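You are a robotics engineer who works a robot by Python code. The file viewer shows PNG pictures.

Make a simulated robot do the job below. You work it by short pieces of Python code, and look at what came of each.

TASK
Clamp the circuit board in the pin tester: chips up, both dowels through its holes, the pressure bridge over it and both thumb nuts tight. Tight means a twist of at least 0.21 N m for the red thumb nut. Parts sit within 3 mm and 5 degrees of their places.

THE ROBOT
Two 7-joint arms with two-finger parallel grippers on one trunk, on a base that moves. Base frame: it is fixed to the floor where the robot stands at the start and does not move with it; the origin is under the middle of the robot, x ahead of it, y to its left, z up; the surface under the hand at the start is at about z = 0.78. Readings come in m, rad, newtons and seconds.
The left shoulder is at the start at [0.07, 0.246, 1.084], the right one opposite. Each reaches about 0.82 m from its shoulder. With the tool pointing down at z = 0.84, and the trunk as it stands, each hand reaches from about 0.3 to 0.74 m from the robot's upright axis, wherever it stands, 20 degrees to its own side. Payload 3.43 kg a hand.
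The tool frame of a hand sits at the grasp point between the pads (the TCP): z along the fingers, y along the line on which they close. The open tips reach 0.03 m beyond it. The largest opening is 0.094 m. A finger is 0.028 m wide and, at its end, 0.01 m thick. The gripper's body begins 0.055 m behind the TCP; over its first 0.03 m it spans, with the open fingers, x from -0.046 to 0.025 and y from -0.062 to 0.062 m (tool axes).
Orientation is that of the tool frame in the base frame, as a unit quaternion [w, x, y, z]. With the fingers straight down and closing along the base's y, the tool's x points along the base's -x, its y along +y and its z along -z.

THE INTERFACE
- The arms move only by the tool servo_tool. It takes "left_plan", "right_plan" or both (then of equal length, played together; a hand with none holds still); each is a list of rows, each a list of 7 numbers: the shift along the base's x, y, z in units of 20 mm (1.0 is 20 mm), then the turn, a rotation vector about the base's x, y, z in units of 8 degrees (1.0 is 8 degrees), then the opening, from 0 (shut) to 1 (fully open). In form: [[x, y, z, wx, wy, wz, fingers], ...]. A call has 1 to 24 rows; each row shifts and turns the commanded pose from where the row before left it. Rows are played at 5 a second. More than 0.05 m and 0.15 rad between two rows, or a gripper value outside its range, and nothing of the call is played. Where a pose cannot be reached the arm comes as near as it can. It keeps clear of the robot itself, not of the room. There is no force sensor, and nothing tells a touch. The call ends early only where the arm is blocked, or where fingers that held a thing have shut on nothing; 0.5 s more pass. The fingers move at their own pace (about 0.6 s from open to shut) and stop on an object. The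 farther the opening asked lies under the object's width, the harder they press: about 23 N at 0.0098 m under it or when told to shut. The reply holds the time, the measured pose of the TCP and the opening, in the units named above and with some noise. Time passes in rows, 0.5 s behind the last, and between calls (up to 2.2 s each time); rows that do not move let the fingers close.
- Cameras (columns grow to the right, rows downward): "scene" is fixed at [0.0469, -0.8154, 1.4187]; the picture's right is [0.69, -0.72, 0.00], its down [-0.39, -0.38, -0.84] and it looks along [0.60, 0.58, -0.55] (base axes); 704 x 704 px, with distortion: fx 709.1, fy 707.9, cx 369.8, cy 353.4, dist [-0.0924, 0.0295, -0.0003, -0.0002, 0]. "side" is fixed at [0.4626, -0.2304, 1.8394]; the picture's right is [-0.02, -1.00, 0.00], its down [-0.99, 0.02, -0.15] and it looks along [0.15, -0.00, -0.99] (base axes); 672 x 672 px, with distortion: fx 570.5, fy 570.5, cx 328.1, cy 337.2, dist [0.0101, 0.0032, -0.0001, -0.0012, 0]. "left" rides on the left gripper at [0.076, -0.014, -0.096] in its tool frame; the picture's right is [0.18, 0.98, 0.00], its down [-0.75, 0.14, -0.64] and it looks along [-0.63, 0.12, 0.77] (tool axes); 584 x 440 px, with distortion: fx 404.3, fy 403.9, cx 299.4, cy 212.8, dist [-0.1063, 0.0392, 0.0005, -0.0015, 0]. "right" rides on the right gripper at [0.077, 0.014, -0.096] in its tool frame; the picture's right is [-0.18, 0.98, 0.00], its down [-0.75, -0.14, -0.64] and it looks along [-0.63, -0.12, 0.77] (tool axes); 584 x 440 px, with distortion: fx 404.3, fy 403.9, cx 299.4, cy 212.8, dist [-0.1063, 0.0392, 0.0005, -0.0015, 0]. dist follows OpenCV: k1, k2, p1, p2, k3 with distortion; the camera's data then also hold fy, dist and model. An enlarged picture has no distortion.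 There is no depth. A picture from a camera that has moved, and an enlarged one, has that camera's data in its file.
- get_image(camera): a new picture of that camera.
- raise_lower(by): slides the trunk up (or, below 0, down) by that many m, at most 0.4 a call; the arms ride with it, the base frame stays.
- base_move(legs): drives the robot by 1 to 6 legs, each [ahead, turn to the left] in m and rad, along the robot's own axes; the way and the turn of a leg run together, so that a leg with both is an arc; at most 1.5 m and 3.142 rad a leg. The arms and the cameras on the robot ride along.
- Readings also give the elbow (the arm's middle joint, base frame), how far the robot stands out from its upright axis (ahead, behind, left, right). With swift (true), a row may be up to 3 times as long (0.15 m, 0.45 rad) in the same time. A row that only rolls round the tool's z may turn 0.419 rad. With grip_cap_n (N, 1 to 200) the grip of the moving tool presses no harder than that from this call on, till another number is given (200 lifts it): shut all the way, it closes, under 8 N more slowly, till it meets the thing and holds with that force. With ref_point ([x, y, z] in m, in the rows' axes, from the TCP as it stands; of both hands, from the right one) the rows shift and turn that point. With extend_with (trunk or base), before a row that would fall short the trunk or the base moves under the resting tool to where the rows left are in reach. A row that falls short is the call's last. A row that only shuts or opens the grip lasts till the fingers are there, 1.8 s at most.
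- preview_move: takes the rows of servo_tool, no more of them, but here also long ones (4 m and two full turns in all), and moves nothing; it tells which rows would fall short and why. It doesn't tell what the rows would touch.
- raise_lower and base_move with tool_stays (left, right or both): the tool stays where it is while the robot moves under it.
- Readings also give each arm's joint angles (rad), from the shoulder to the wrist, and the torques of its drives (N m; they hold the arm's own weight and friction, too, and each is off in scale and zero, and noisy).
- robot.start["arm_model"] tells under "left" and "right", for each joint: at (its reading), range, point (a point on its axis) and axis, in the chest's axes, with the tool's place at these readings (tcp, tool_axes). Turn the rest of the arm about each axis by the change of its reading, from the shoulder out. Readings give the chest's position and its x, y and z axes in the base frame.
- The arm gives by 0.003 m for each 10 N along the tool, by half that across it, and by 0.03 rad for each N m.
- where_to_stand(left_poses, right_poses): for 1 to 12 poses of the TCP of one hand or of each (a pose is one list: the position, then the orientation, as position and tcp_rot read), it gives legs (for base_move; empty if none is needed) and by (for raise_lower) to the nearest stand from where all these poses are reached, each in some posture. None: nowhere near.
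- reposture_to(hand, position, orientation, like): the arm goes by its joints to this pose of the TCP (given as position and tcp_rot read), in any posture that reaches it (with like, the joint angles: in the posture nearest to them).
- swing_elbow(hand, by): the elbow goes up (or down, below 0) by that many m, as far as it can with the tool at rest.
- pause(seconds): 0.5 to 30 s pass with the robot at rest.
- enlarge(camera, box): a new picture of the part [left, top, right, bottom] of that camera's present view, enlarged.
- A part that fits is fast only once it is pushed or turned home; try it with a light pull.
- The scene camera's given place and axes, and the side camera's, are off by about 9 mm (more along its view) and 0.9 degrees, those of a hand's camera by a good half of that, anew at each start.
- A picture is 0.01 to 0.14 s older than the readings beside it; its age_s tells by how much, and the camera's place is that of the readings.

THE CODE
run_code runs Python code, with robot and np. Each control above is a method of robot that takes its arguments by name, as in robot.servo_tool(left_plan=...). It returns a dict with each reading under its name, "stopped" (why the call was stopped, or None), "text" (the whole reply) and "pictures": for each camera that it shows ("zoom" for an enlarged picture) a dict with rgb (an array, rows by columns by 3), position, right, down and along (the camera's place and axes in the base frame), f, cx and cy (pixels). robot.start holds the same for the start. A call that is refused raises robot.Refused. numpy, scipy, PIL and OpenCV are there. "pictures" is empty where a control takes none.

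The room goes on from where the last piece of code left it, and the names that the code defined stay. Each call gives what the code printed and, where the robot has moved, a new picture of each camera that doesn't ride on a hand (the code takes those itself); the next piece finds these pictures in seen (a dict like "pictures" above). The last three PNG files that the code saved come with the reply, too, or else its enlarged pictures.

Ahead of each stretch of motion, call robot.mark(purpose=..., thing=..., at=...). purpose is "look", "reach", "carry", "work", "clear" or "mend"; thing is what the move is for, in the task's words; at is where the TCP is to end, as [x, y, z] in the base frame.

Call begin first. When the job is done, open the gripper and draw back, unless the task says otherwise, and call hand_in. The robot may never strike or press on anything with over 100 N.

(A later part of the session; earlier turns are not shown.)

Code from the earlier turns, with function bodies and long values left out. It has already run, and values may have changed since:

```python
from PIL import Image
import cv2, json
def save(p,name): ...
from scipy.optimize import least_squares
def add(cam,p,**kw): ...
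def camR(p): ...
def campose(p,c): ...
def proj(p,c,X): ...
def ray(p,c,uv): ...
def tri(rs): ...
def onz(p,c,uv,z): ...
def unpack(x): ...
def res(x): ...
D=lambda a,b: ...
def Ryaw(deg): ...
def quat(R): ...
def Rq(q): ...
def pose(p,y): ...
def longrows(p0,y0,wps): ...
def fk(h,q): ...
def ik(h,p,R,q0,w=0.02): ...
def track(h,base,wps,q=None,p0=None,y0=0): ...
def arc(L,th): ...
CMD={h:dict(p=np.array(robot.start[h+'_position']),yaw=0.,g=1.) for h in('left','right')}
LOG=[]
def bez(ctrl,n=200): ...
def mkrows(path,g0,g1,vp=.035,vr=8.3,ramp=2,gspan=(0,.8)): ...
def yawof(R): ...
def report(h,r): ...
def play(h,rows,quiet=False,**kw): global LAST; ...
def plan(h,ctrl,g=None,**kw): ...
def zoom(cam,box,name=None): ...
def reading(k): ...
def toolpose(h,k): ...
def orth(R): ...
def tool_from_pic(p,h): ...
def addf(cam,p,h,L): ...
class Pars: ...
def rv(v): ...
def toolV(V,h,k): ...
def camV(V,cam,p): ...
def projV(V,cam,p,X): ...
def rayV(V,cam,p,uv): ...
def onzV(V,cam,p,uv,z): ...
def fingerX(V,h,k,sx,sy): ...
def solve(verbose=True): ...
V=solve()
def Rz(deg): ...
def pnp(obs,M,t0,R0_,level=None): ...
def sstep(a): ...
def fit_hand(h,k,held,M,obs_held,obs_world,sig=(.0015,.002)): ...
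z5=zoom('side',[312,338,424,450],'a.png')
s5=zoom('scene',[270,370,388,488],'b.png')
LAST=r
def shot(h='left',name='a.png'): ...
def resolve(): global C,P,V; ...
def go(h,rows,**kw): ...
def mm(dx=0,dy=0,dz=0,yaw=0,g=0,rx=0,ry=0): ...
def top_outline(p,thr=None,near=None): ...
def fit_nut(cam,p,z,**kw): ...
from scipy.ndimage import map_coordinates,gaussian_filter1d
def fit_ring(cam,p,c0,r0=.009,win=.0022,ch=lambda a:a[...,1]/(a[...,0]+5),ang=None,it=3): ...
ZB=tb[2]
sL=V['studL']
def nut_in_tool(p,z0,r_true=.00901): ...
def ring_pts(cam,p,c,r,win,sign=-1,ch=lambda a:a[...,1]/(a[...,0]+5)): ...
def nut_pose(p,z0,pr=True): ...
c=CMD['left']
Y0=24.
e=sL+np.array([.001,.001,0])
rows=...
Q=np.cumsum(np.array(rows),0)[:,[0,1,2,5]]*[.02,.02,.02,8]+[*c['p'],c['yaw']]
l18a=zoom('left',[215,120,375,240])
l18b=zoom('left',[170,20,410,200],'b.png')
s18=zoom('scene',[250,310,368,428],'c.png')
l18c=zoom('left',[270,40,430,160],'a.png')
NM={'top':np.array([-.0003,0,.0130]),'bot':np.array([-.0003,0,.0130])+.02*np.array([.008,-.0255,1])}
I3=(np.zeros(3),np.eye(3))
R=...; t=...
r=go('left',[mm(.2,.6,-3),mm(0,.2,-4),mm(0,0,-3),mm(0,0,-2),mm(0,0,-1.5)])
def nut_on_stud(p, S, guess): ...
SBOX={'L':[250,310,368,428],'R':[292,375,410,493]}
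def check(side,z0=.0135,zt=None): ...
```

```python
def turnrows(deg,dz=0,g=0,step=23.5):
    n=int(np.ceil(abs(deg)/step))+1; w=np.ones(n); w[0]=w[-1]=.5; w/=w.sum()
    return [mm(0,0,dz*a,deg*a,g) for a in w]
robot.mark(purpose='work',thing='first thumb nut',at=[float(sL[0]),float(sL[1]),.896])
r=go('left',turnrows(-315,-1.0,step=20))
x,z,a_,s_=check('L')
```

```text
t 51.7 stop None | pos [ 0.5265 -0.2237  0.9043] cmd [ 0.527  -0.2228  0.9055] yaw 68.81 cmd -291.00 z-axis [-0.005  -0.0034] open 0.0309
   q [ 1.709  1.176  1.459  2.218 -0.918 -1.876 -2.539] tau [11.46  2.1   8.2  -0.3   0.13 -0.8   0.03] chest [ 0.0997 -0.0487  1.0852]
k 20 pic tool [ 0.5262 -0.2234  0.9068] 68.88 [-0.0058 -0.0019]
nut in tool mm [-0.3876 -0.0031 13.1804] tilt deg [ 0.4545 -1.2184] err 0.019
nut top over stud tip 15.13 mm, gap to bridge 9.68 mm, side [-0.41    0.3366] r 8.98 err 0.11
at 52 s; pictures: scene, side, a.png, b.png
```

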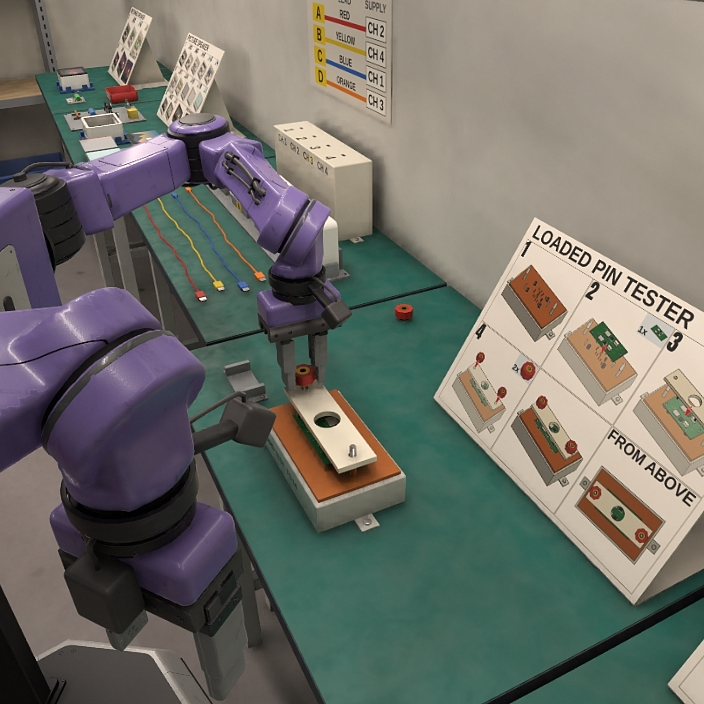

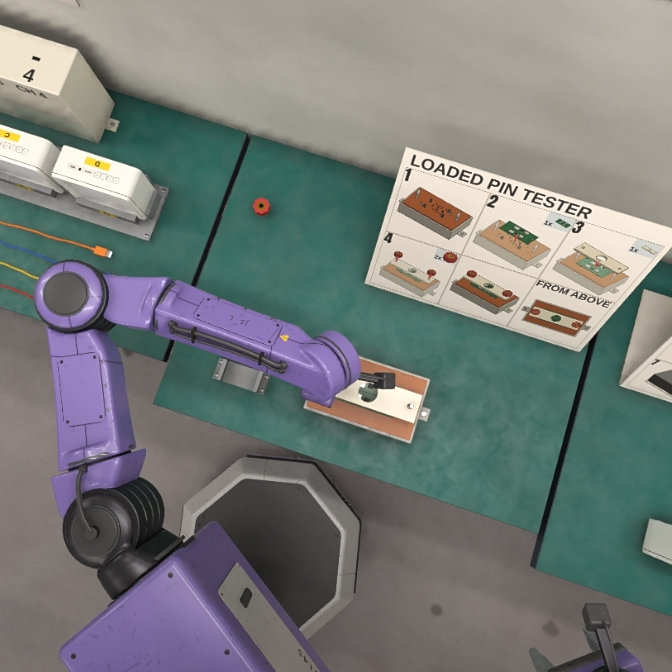

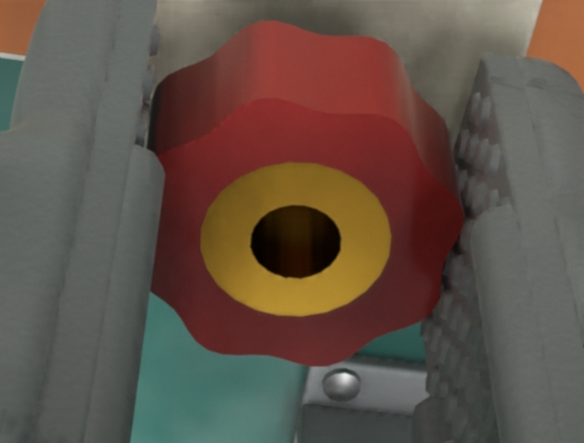

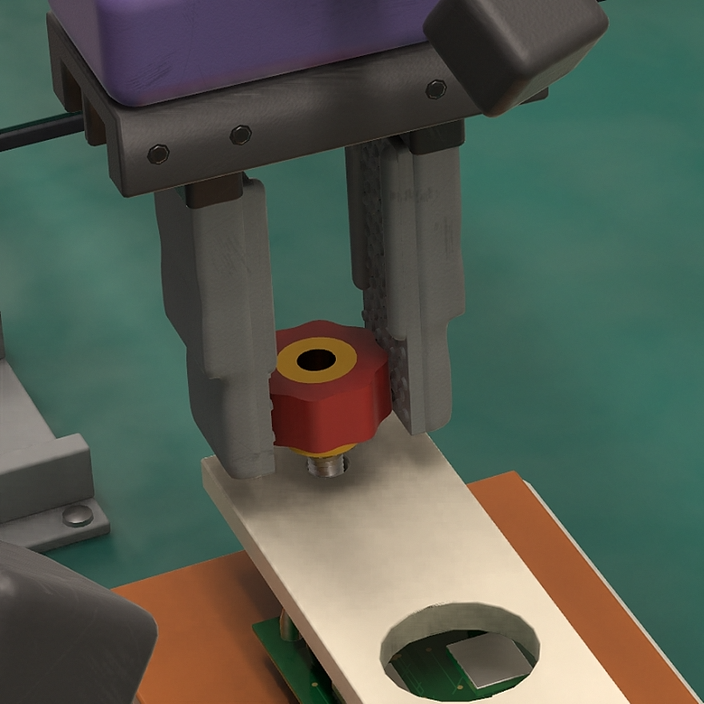

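```python
GO=.46
r=go('left',[mm(g=GO),mm(g=GO)]+turnrows(270,0,GO))
x,z,a_,s_=check('L')
t,R=toolV(V,'left',len(LOG)); print(R@x[:3]*1e3)
```

```text
t 55.4 stop None | pos [ 0.5281 -0.224   0.9031] cmd [ 0.527  -0.2228  0.9055] yaw -20.87 cmd -21.00 z-axis [0.0023 0.0016] open 0.0438
   q [ 2.222  1.077  0.902  2.217 -0.908 -1.599  2.032] tau [13.27 -2.75  8.   -1.1   0.1   0.13  0.09] chest [ 0.0986 -0.0468  1.0853]
k 21 pic tool [ 0.5271 -0.2246  0.9047] -20.80 [0.0043 0.0007]
nut in tool mm [ 1.0977 -1.282  16.0985] tilt deg [0.1895 0.0137] err 0.021
nut top over stud tip 10.71 mm, gap to bridge 5.26 mm, side [ 1.1424 -0.9429] r 10.22 err 0.20
[ -1.4127  -0.798  -16.1052]
at 55 s; pictures: scene, side, a.png, b.png
```

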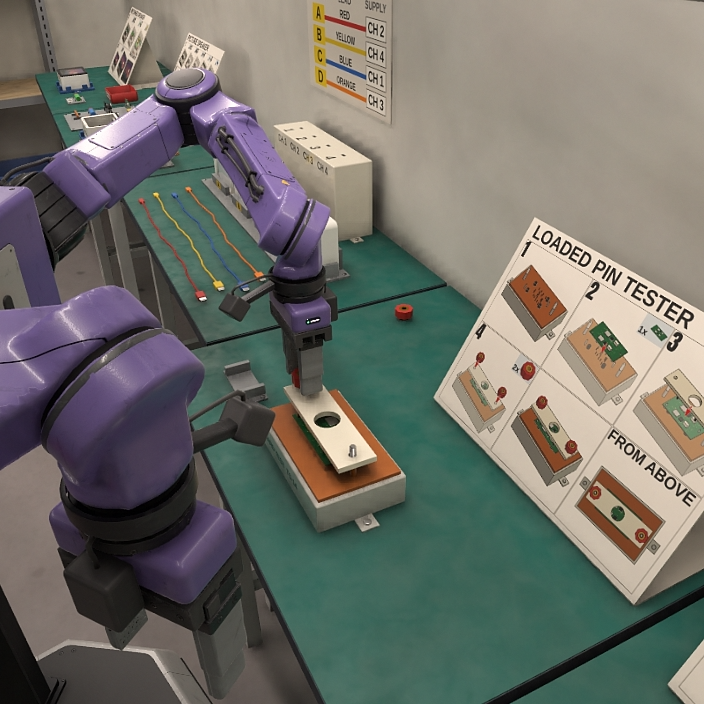

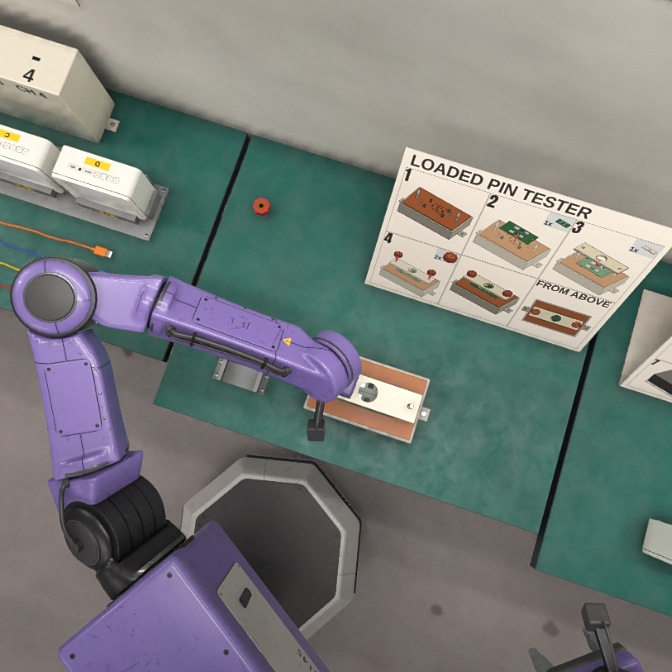

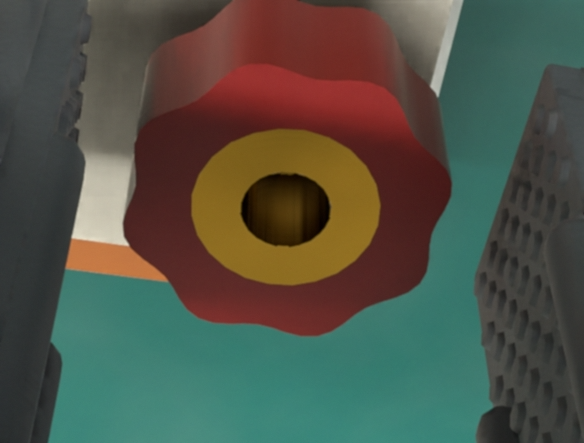

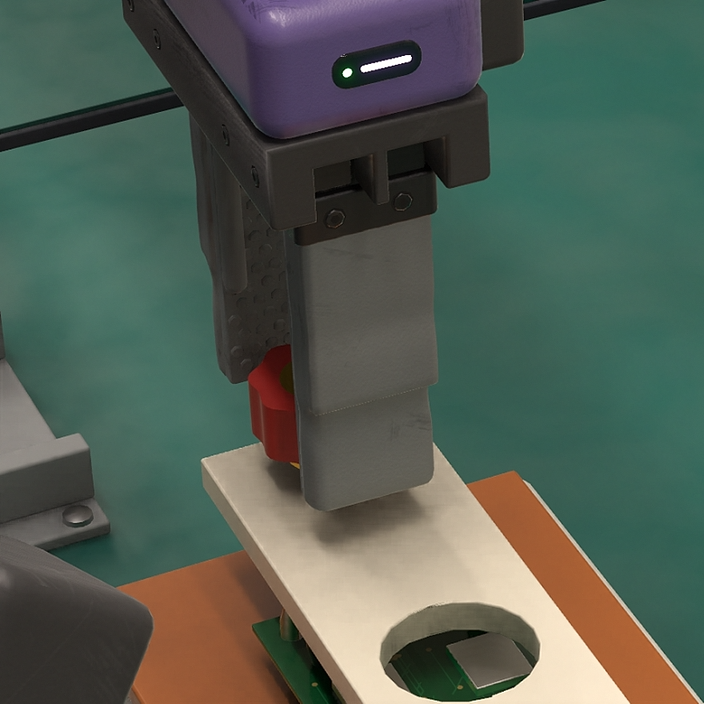

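```python
GC=.27
r=go('left',[mm(-1.3,-.7,-2.3,g=.42),mm(g=.40),mm(g=GC),mm(g=GC),mm(dz=-.6,g=GC)]+turnrows(-270,-1.0,GC))
x,z,a_,s_=check('L')
```

```text
t 59.8 stop None | pos [ 0.527  -0.2249  0.9002] cmd [ 0.5257 -0.2235  0.9016] yaw 69.22 cmd -291.00 z-axis [-0.001  -0.0056] open 0.0309
   q [ 1.693  1.176  1.461  2.222 -0.942 -1.864 -2.536] tau [10.72  1.34  6.83  1.33  0.56 -0.33  0.02] chest [ 0.0988 -0.0483  1.0853]
k 22 pic tool [ 0.5262 -0.2247  0.9016] 69.19 [ 0.0019 -0.0052]
nut in tool mm [-0.4156 -0.1429 14.3107] tilt deg [-0.3365  0.262 ] err 0.018
nut top over stud tip 9.80 mm, gap to bridge 4.34 mm, side [-0.0108  0.0089] r 9.03 err 0.05
at 60 s; pictures: scene, side, a.png, b.png
```

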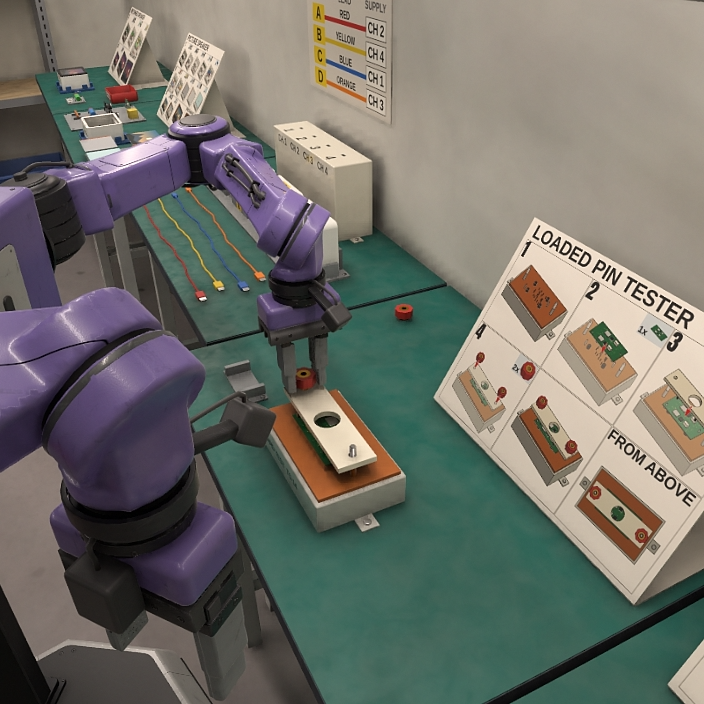

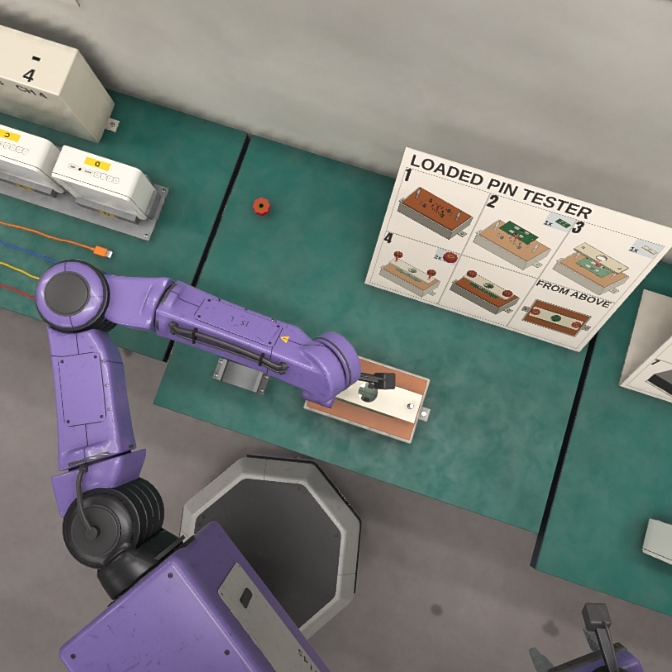

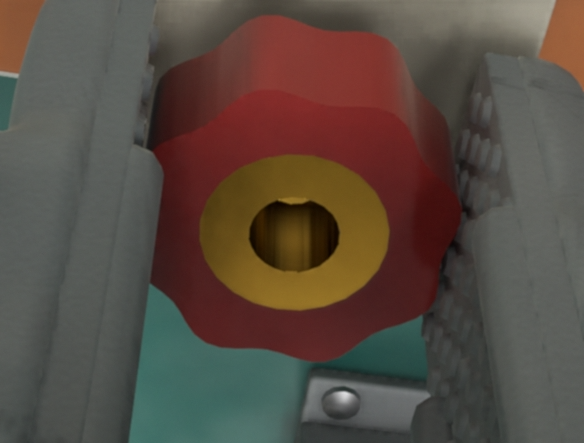

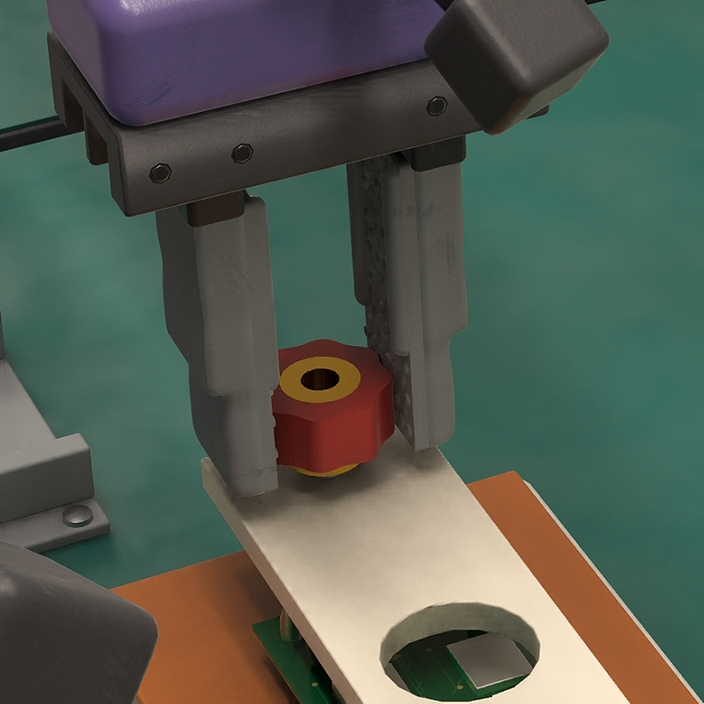

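```python
GO=.43
def back(deg,dz=0,dx=0,dy=0):
    rows=[mm(g=GO),mm(g=GO)]+turnrows(deg,dz,GO)
    if dx or dy: rows[1]=mm(dx,dy,g=GO)
    return go('left',rows)
def stroke(deg,pitch=1.25,g=None,dx=0,dy=0,**kw):
    g=GC if g is None else g
    return go('left',[mm(dx,dy,g=g),mm(g=g),mm(g=g)]+turnrows(-deg,-pitch*deg/360,g,**kw))
r=back(315,-.5); x,z,a_,s_=check('L'); t,R=toolV(V,'left',len(LOG)); d=R@x[:3]*1e3; print(d)
assert np.hypot(d[0],d[1])<2.5 and z-.02-ZB>.003
r=stroke(315,dx=.6*d[0],dy=.6*d[1]); x,z,a_,s_=check('L')
```

```text
t 63.9 stop None | pos [ 0.5257 -0.222   0.9001] cmd [ 0.5257 -0.2235  0.9011] yaw 24.24 cmd 24.00 z-axis [0.0011 0.0043] open 0.0407
   q [ 2.302  1.031  0.803  2.218 -0.904 -1.522  2.786] tau [11.98 -2.41  8.25 -1.04  0.08 -0.08  0.02] chest [ 0.0995 -0.0471  1.0838]
k 23 pic tool [ 0.5246 -0.2234  0.9015] 24.26 [0.0025 0.0037]
nut in tool mm [-0.6577 -1.1412 13.2706] tilt deg [ 0.3413 -0.0497] err 0.017
nut top over stud tip 9.78 mm, gap to bridge 4.33 mm, side [ 0.0115 -0.0094] r 9.02 err 0.05
[  1.1012  -0.7217 -13.2707]
t 68.2 stop None | pos [ 0.527  -0.2235  0.8983] cmd [ 0.5264 -0.2239  0.9   ] yaw 68.90 cmd -291.00 z-axis [-0.0011  0.0016] open 0.0309
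   q [ 1.714  1.168  1.435  2.213 -0.935 -1.859 -2.546] tau [12.69  0.34  8.6  -0.27 -0.14 -0.61 -0.03] chest [ 0.0991 -0.0474  1.0833]
k 24 pic tool [ 0.5264 -0.2233  0.9   ] 68.84 [-0.0018  0.0027]
nut in tool mm [-0.1351 -0.0915 13.4069] tilt deg [ 0.1893 -0.0689] err 0.019
nut top over stud tip 8.73 mm, gap to bridge 3.27 mm, side [ 0.0018 -0.0015] r 9.04 err 0.03
at 68 s; pictures: scene, side, a.png, b.png
```

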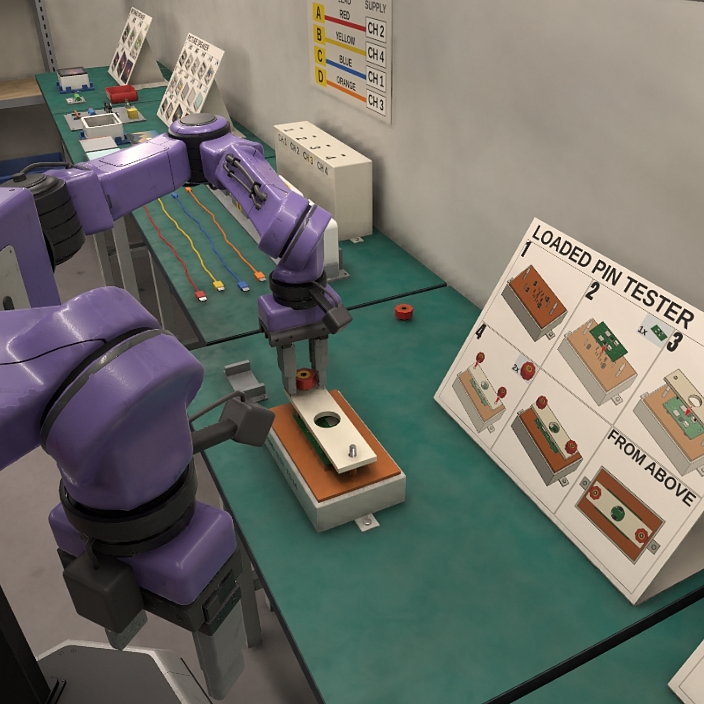

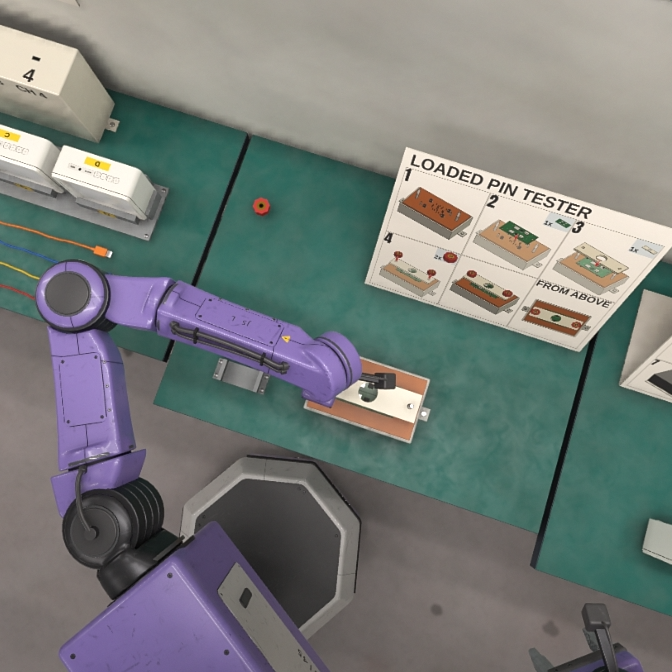

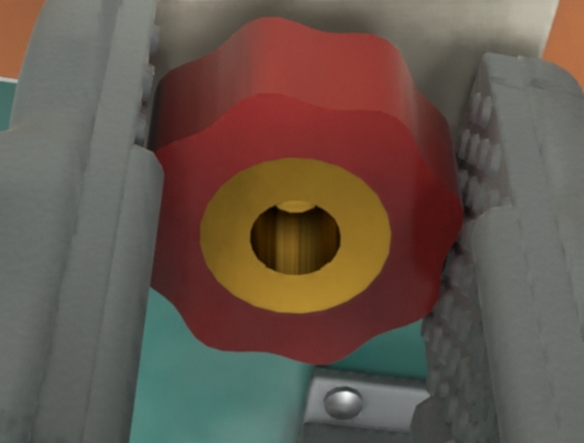

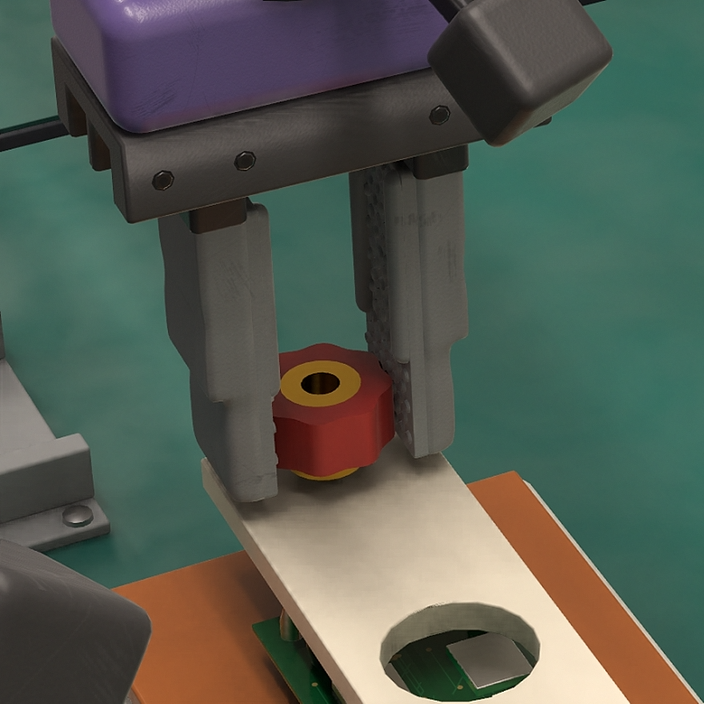

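```python
for k in range(2):
    r=back(315); assert not r['stopped']
    r=stroke(315); assert not r['stopped']
    x,z,a_,s_=check('L')
sref=zoom('scene',SBOX['R'],'c.png')
```

```text
t 72.4 stop None | pos [ 0.5269 -0.2245  0.8992] cmd [ 0.5264 -0.2239  0.9   ] yaw 24.49 cmd 24.00 z-axis [0.0035 0.0028] open 0.0407
   q [ 2.304  1.03   0.798  2.215 -0.906 -1.518  2.782] tau [12.68 -3.06  8.21 -1.46 -0.03  0.04  0.04] chest [ 0.0992 -0.0476  1.0858]
t 76.7 stop None | pos [ 0.527  -0.2233  0.8973] cmd [ 0.5264 -0.2239  0.8989] yaw 68.97 cmd -291.00 z-axis [-0.0006  0.0044] open 0.031
   q [ 1.712  1.168  1.433  2.215 -0.939 -1.859 -2.543] tau [11.79 -0.28  8.13  0.47 -0.05  0.07  0.03] chest [ 0.0989 -0.0468  1.0845]
k 26 pic tool [ 0.5267 -0.2244  0.8992] 68.92 [-0.0003  0.0045]
nut in tool mm [ 0.6661 -0.1115 13.2008] tilt deg [ 0.2578 -0.1477] err 0.017
nut top over stud tip 7.61 mm, gap to bridge 2.15 mm, side [-0.0033  0.0027] r 9.02 err 0.05
t 80.8 stop None | pos [ 0.5259 -0.2233  0.8978] cmd [ 0.5264 -0.2239  0.8989] yaw 24.13 cmd 24.00 z-axis [-0.0015 -0.0024] open 0.0411
   q [ 2.281  1.047  0.819  2.218 -0.918 -1.531  2.786] tau [12.47 -2.53  8.97 -1.2  -0.05 -0.03  0.06] chest [ 0.099  -0.0474  1.0847]
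t 85.1 stop None | pos [ 0.5266 -0.2224  0.8969] cmd [ 0.5264 -0.2239  0.8978] yaw 69.22 cmd -291.00 z-axis [0.0022 0.0039] open 0.0307
   q [ 1.695  1.171  1.447  2.218 -0.946 -1.864 -2.536] tau [12.6   0.87  8.48  1.34  0.52  0.13 -0.04] chest [ 0.0993 -0.0477  1.0842]
k 28 pic tool [ 0.5258 -0.2237  0.8983] 69.13 [0.0005 0.0031]
nut in tool mm [ 1.0583 -0.1218 13.5606] tilt deg [ 0.1425 -0.0838] err 0.016
nut top over stud tip 6.53 mm, gap to bridge 1.07 mm, side [-0.0003  0.0003] r 9.03 err 0.05
at 85 s; pictures: scene, side, a.png, b.png, c.png
```

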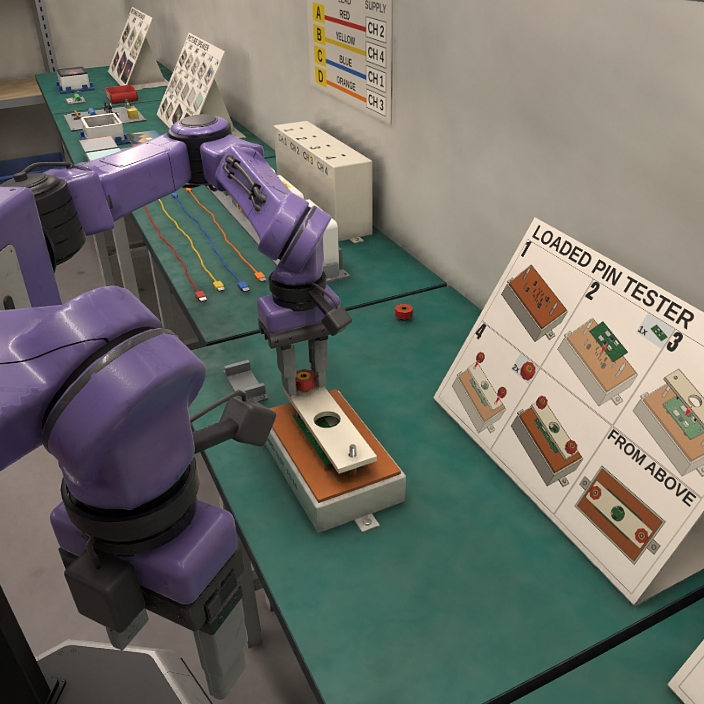

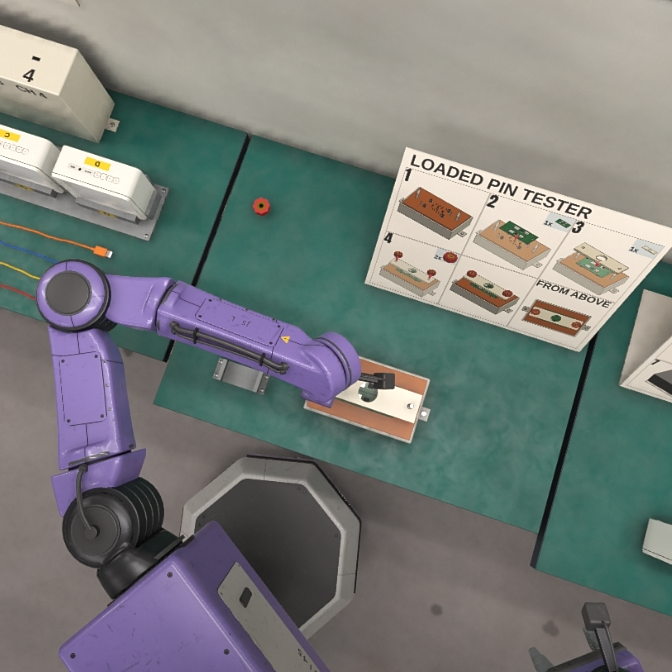

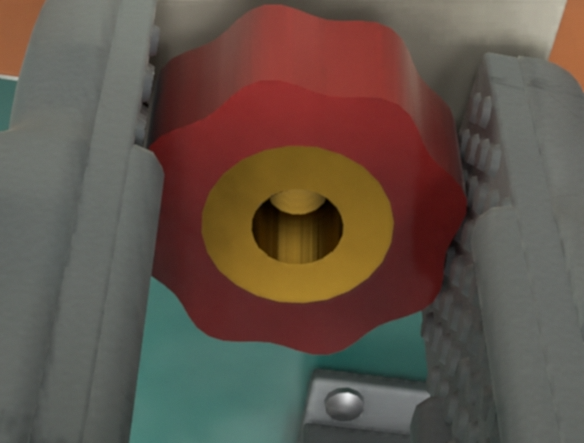

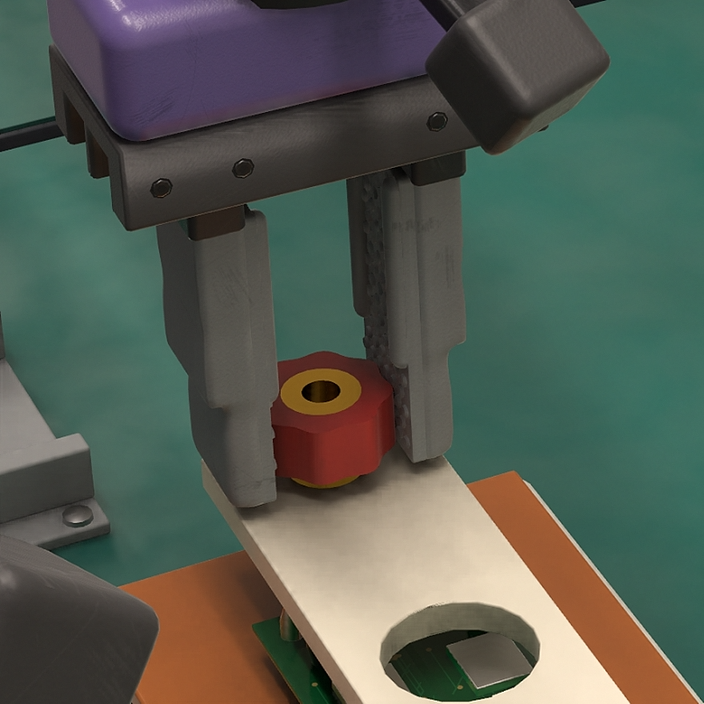

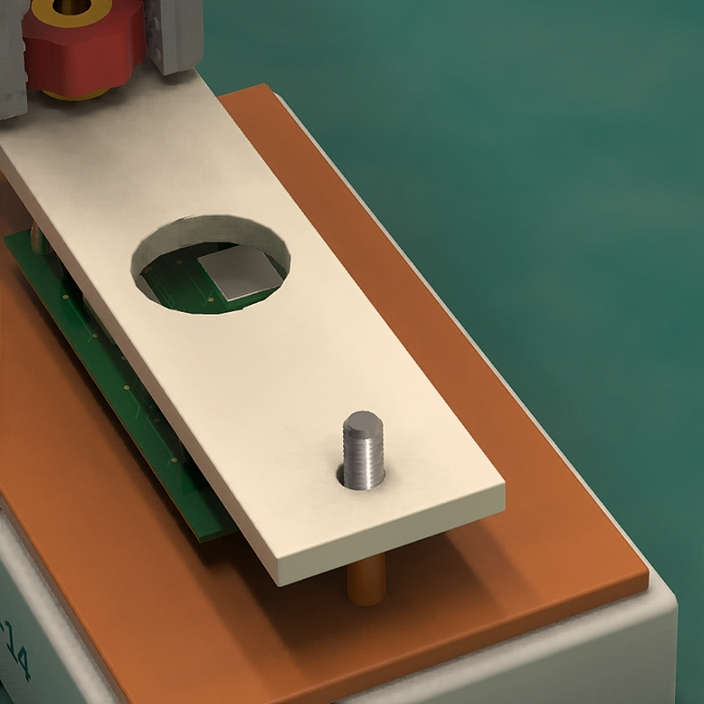

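```python
def lobe_phase(p,x):
    t,R=toolV(V,'left',p['k']); a=cv2.GaussianBlur(p['rgb'].astype(float),(0,0),.8); img=(a[...,0]-a[...,1])/(a[...,0]+a[...,1]+10)
    th=np.radians(np.arange(125,236,1.5)); rr=np.linspace(.013,.018,101); u=np.stack([np.cos(th),np.sin(th),0*th],1)
    uv=projV(V,'left',p,t+(x[:3]+rr[None,:,None]*u[:,None,:])@R.T)-.5
    g=-gaussian_filter1d(map_coordinates(img,[uv[...,1],uv[...,0]],order=1,mode='nearest'),2,axis=1,order=1); r_=rr[g.argmax(1)]*1e3
    A=np.stack([th*0+1,np.sin(th),np.cos(8*th),np.sin(8*th)],1); s=least_squares(lambda c:A@c-r_,[15,0,0,0],loss='soft_l1',f_scale=.1)
    return np.degrees(np.arctan2(-s.x[3],-s.x[2]))/8
def shift(p,q,box):
    l,t_,r_,b=box; A=cv2.cvtColor(p['rgb'],cv2.COLOR_RGB2GRAY).astype(np.float32)[t_:b,l:r_]; B=cv2.cvtColor(q['rgb'],cv2.COLOR_RGB2GRAY).astype(np.float32)[t_:b,l:r_]
    return cv2.findTransformECC(A,B,np.eye(2,3,dtype=np.float32),cv2.MOTION_TRANSLATION,(3,100,1e-6),None,5)[1][:,2]
def check2(side):
    x,z,a,s=check(side); ph=lobe_phase(a,x); q=zoom('scene',SBOX['R'],'c.png')
    dy=(yawof(Rq(LAST['left_tcp_rot']))-CMD['left']['yaw']+180)%360-180
    try: sh=shift(sref,q,(255,535,320,600))
    except Exception as e: sh=None
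    print('   >> lobe phase %.1f, tau7 %.2f, yaw lag %.2f, bridge end shift px'%(ph,LAST['left_joint torques'][6],dy),sh); return x,z,ph
print(lobe_phase(a_,x),[ (l[2]['left_joint torques'][6]) for l in LOG])
r=back(315); x,z,ph=check2('L')
r=stroke(215); x,z,ph=check2('L')
```

```text
0.4265881385240401 [0.08, 0.07, 0.04, 0.08, 0.03, 0.04, 0.07, 0.12, 0.14, 0.05, 0.03, 0.0, 0.06, 0.1, 0.03, 0.08, 0.05, 0.05, 0.07, 0.03, 0.09, 0.02, 0.02, -0.03, 0.04, 0.03, 0.06, -0.04]
t 89.1 stop None | pos [ 0.5257 -0.2233  0.8952] cmd [ 0.5264 -0.2239  0.8978] yaw 24.35 cmd 24.00 z-axis [0.0015 0.0024] open 0.0407
   q [ 2.288  1.035  0.805  2.217 -0.918 -1.515  2.786] tau [13.32 -2.53  8.01 -0.75  0.04  0.13 -0.01] chest [ 0.0977 -0.0472  1.0842]
k 29 pic tool [ 0.5263 -0.2245  0.8968] 24.44 [0.0022 0.0022]
nut in tool mm [-0.1172 -0.5548 12.5832] tilt deg [ 0.193  -0.0145] err 0.017
nut top over stud tip 6.52 mm, gap to bridge 1.07 mm, side [-0.0019  0.0016] r 9.04 err 0.05
   >> lobe phase 0.6, tau7 -0.01, yaw lag 0.35, bridge end shift px [-0.0221 -0.0139]
t 92.6 stop None | pos [ 0.5271 -0.2244  0.8957] cmd [ 0.5264 -0.2239  0.8971] yaw 169.22 cmd -191.00 z-axis [-0.0002 -0.002 ] open 0.0311
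   q [ 1.852  1.157  1.272  2.215 -0.955 -1.772 -0.838] tau [12.33 -1.09  8.11 -0.16  0.18 -0.15  0.01] chest [ 0.099  -0.0476  1.0838]
k 30 pic tool [ 0.5263 -0.2229  0.8971] 169.22 [-0.0026 -0.0024]
nut in tool mm [-0.1806 -0.1125 12.9447] tilt deg [0.4067 0.0472] err 0.018
nut top over stud tip 5.88 mm, gap to bridge 0.42 mm, side [-0.0934  0.0767] r 8.78 err 0.04
   >> lobe phase -0.2, tau7 0.01, yaw lag 0.22, bridge end shift px [ 0.0374 -0.3538]
at 93 s; pictures: scene, side, a.png, b.png, c.png
```

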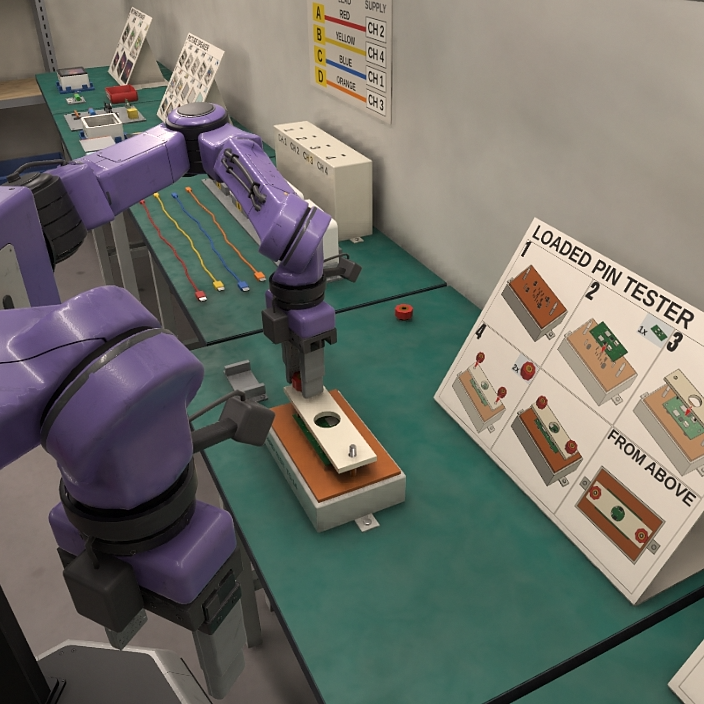

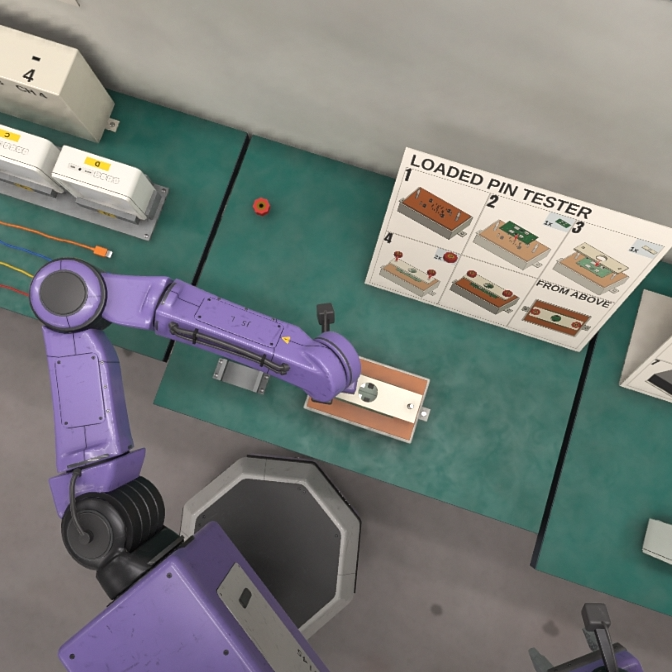

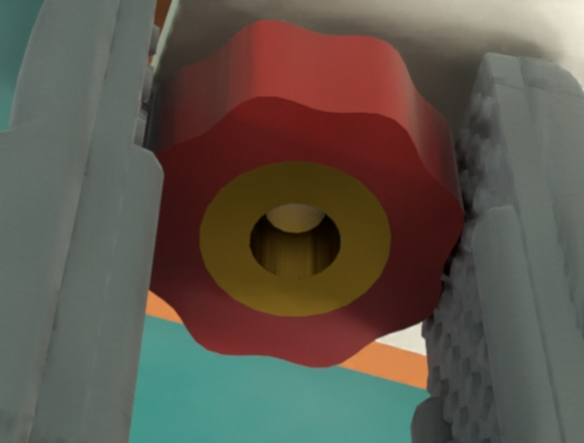

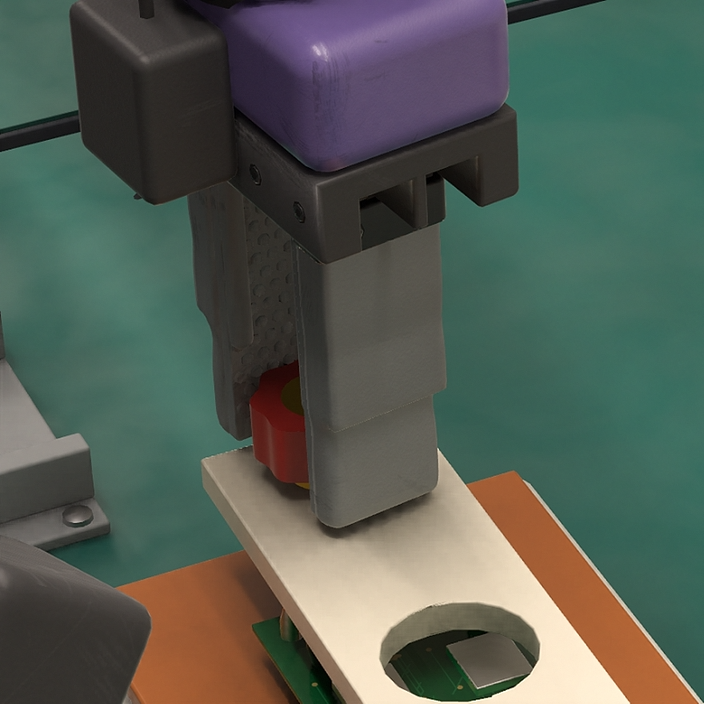

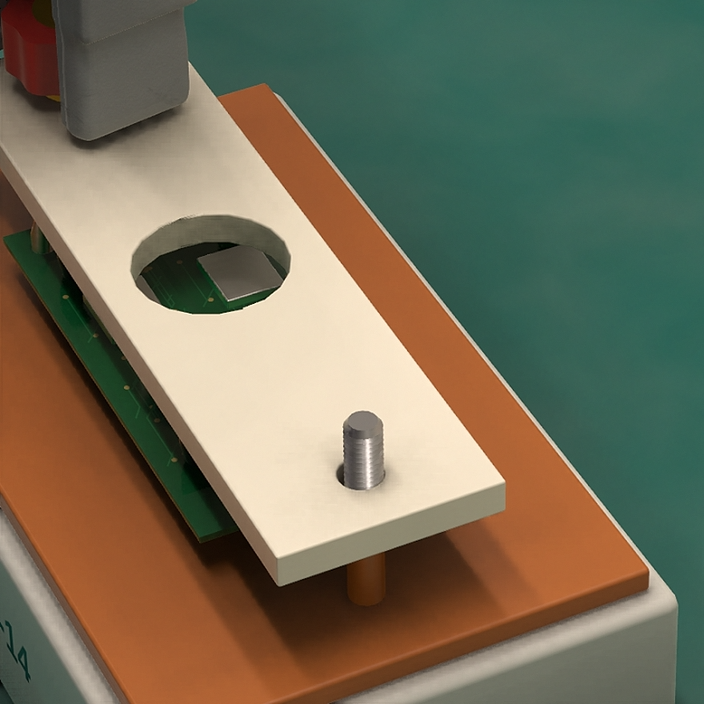

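```python
r=go('left',turnrows(-25,-.08,GC,step=13)); x,z,ph=check2('L')
```

```text
t 93.5 stop None | pos [ 0.527  -0.2246  0.8956] cmd [ 0.5264 -0.2239  0.897 ] yaw 143.89 cmd -216.00 z-axis [ 0. -0.] open 0.0311
   q [ 1.794  1.164  1.333  2.217 -0.956 -1.801 -1.264] tau [11.47 -0.54  8.53  0.25  0.39 -0.16  0.03] chest [ 0.0994 -0.048   1.084 ]
k 31 pic tool [ 0.5263 -0.2244  0.8966] 143.90 [-0.0034 -0.0006]
nut in tool mm [-0.2422 -0.1045 12.9992] tilt deg [ 0.4702 -0.0436] err 0.018
nut top over stud tip 6.91 mm, gap to bridge 1.45 mm, side [-0.8897  0.7292] r 9.68 err 0.43
   >> lobe phase -0.0, tau7 0.03, yaw lag -0.11, bridge end shift px [ 0.2532 -1.8077]
at 94 s; pictures: scene, side, a.png, b.png, c.png
```

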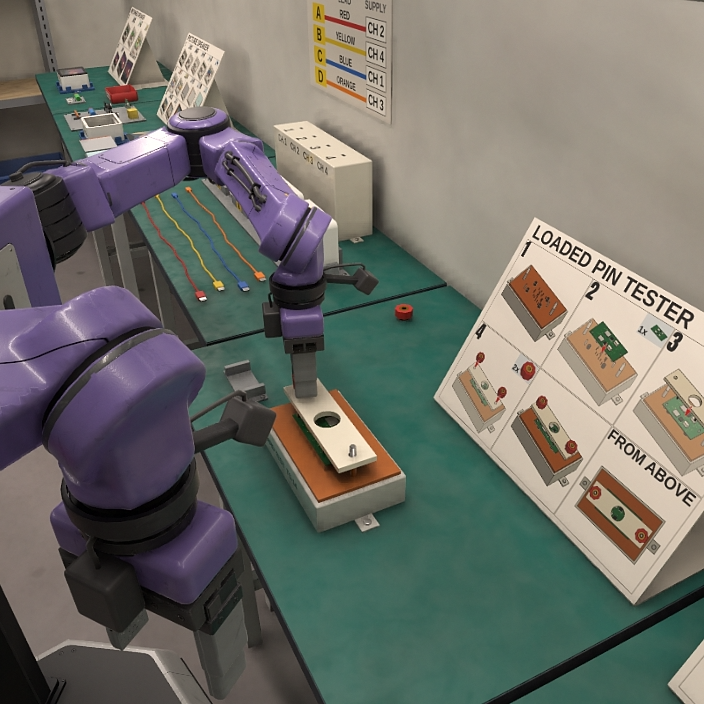

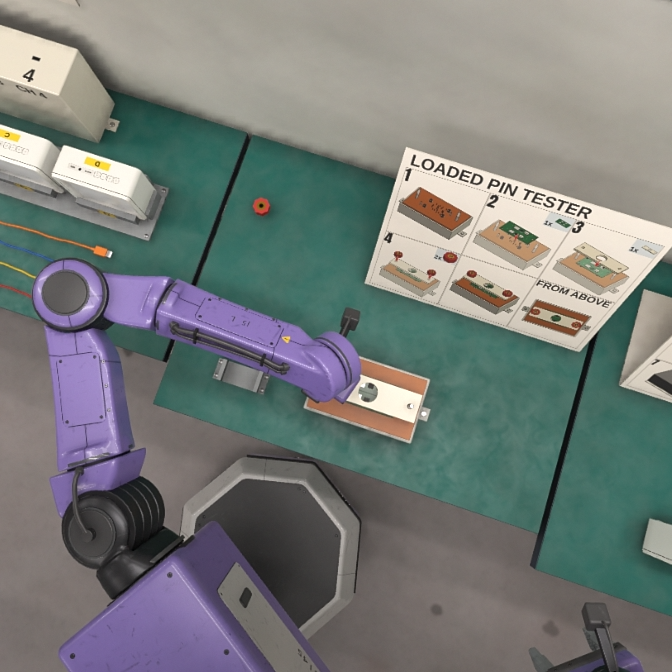

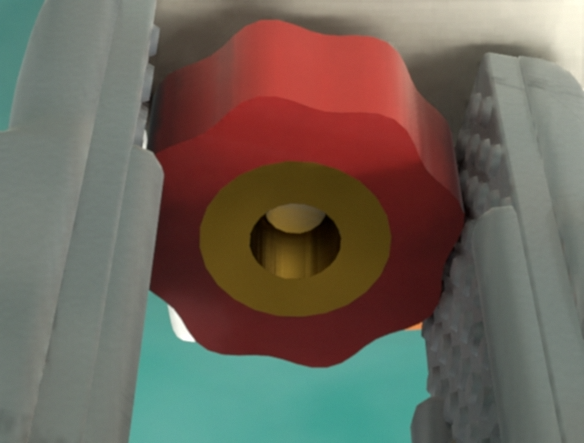

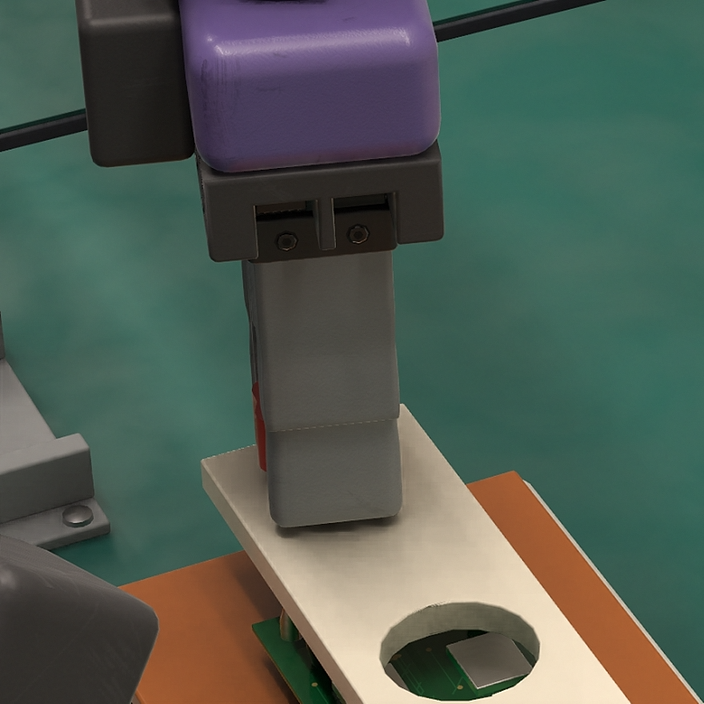

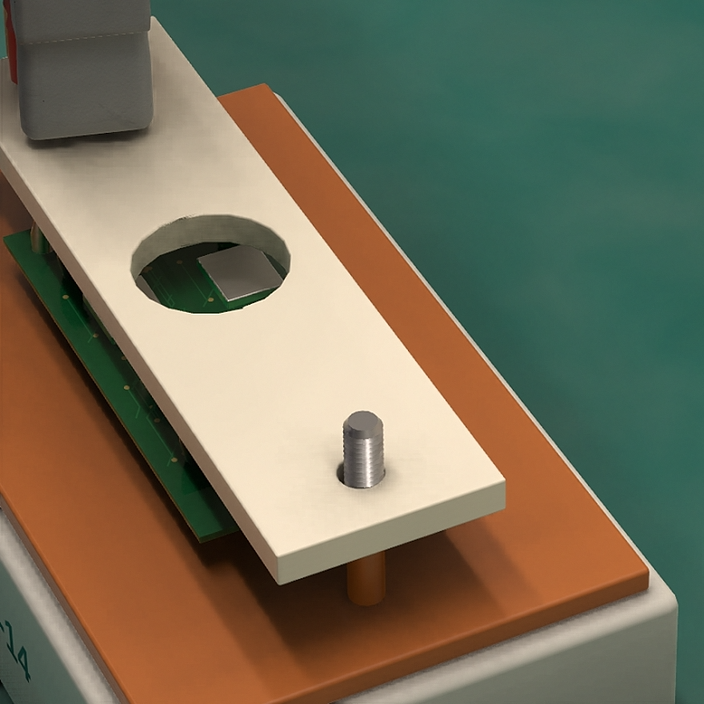

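```python
sd=robot.start['pictures']['side']
print('back edge',onzV(V,'side',sd,(250,136),.78),onzV(V,'side',sd,(398,184),.78))
c=CMD['left']; N2=V['nut2']; e=N2+[.0005,.0005,0]; Y2=-109.8
rows=[mm(g=.5),mm(g=.5)]+mkrows(bez([[*c['p'],c['yaw']],[c['p'][0],c['p'][1],.97,c['yaw']],[c['p'][0],c['p'][1],.98,c['yaw']],[e[0],e[1],.96,Y2],[e[0],e[1],.90,Y2],[e[0],e[1],.835,Y2]]),.5,.54,vp=.035)
Q=np.cumsum(np.array(rows),0)[:,[0,1,2,5]]*[.02,.02,.02,8]+[*c['p'],c['yaw']]; print(len(rows),Q[:7],Q[-4:])
robot.mark(purpose='reach',thing='second thumb nut',at=[float(N2[0]),float(N2[1]),.813])
r=go('left',rows)
l32=shot(name='a.png'); l32a=zoom('left',[215,85,375,205],'b.png')
t,R=toolV(V,'left',len(LOG)); x=nut_pose(l32a,t[2]-N2[2]); print(R@x[:3]*1e3,lobe_phase(l32a,x))
```

```text
back edge [ 1.0171 -0.0795  0.78  ] [ 0.911  -0.3701  0.78  ]
19 [[   0.5264   -0.2239    0.897  -216.    ]
 [   0.5264   -0.2239    0.897  -216.    ]
 [   0.5265   -0.2239    0.9086 -215.9611]
 [   0.5307   -0.2224    0.9311 -214.6465]
 [   0.5544   -0.2139    0.951  -207.1989]
 [   0.5806   -0.2046    0.9571 -198.9607]
 [   0.6068   -0.1953    0.959  -190.7226]] [[   0.8424   -0.1114    0.8978 -116.6617]
 [   0.8606   -0.105     0.8694 -110.9561]
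 [   0.8641   -0.1037    0.8466 -109.8467]
 [   0.8643   -0.1037    0.835  -109.8   ]]
t 98.1 stop None | pos [ 0.8653 -0.1038  0.8357] cmd [ 0.8643 -0.1037  0.835 ] yaw -109.95 cmd -109.80 z-axis [-0.0016 -0.0011] open 0.0496
   q [ 1.724  1.225  1.168  1.162 -0.932 -1.62  -0.623] tau [14.89 -0.83  9.04 -0.61 -0.08  0.04  0.01] chest [ 0.0992 -0.0476  1.0835]
k 32 pic tool [ 0.8643 -0.104   0.8367] -109.88 [-0.0026 -0.0034]
nut in tool mm [ 0.0558 -0.2943 34.6986] tilt deg [0.3032 0.0223] err 0.017
[ -0.3494   0.0346 -34.6981] -0.37871362296747885
at 98 s; pictures: scene, side, a.png, b.png
```

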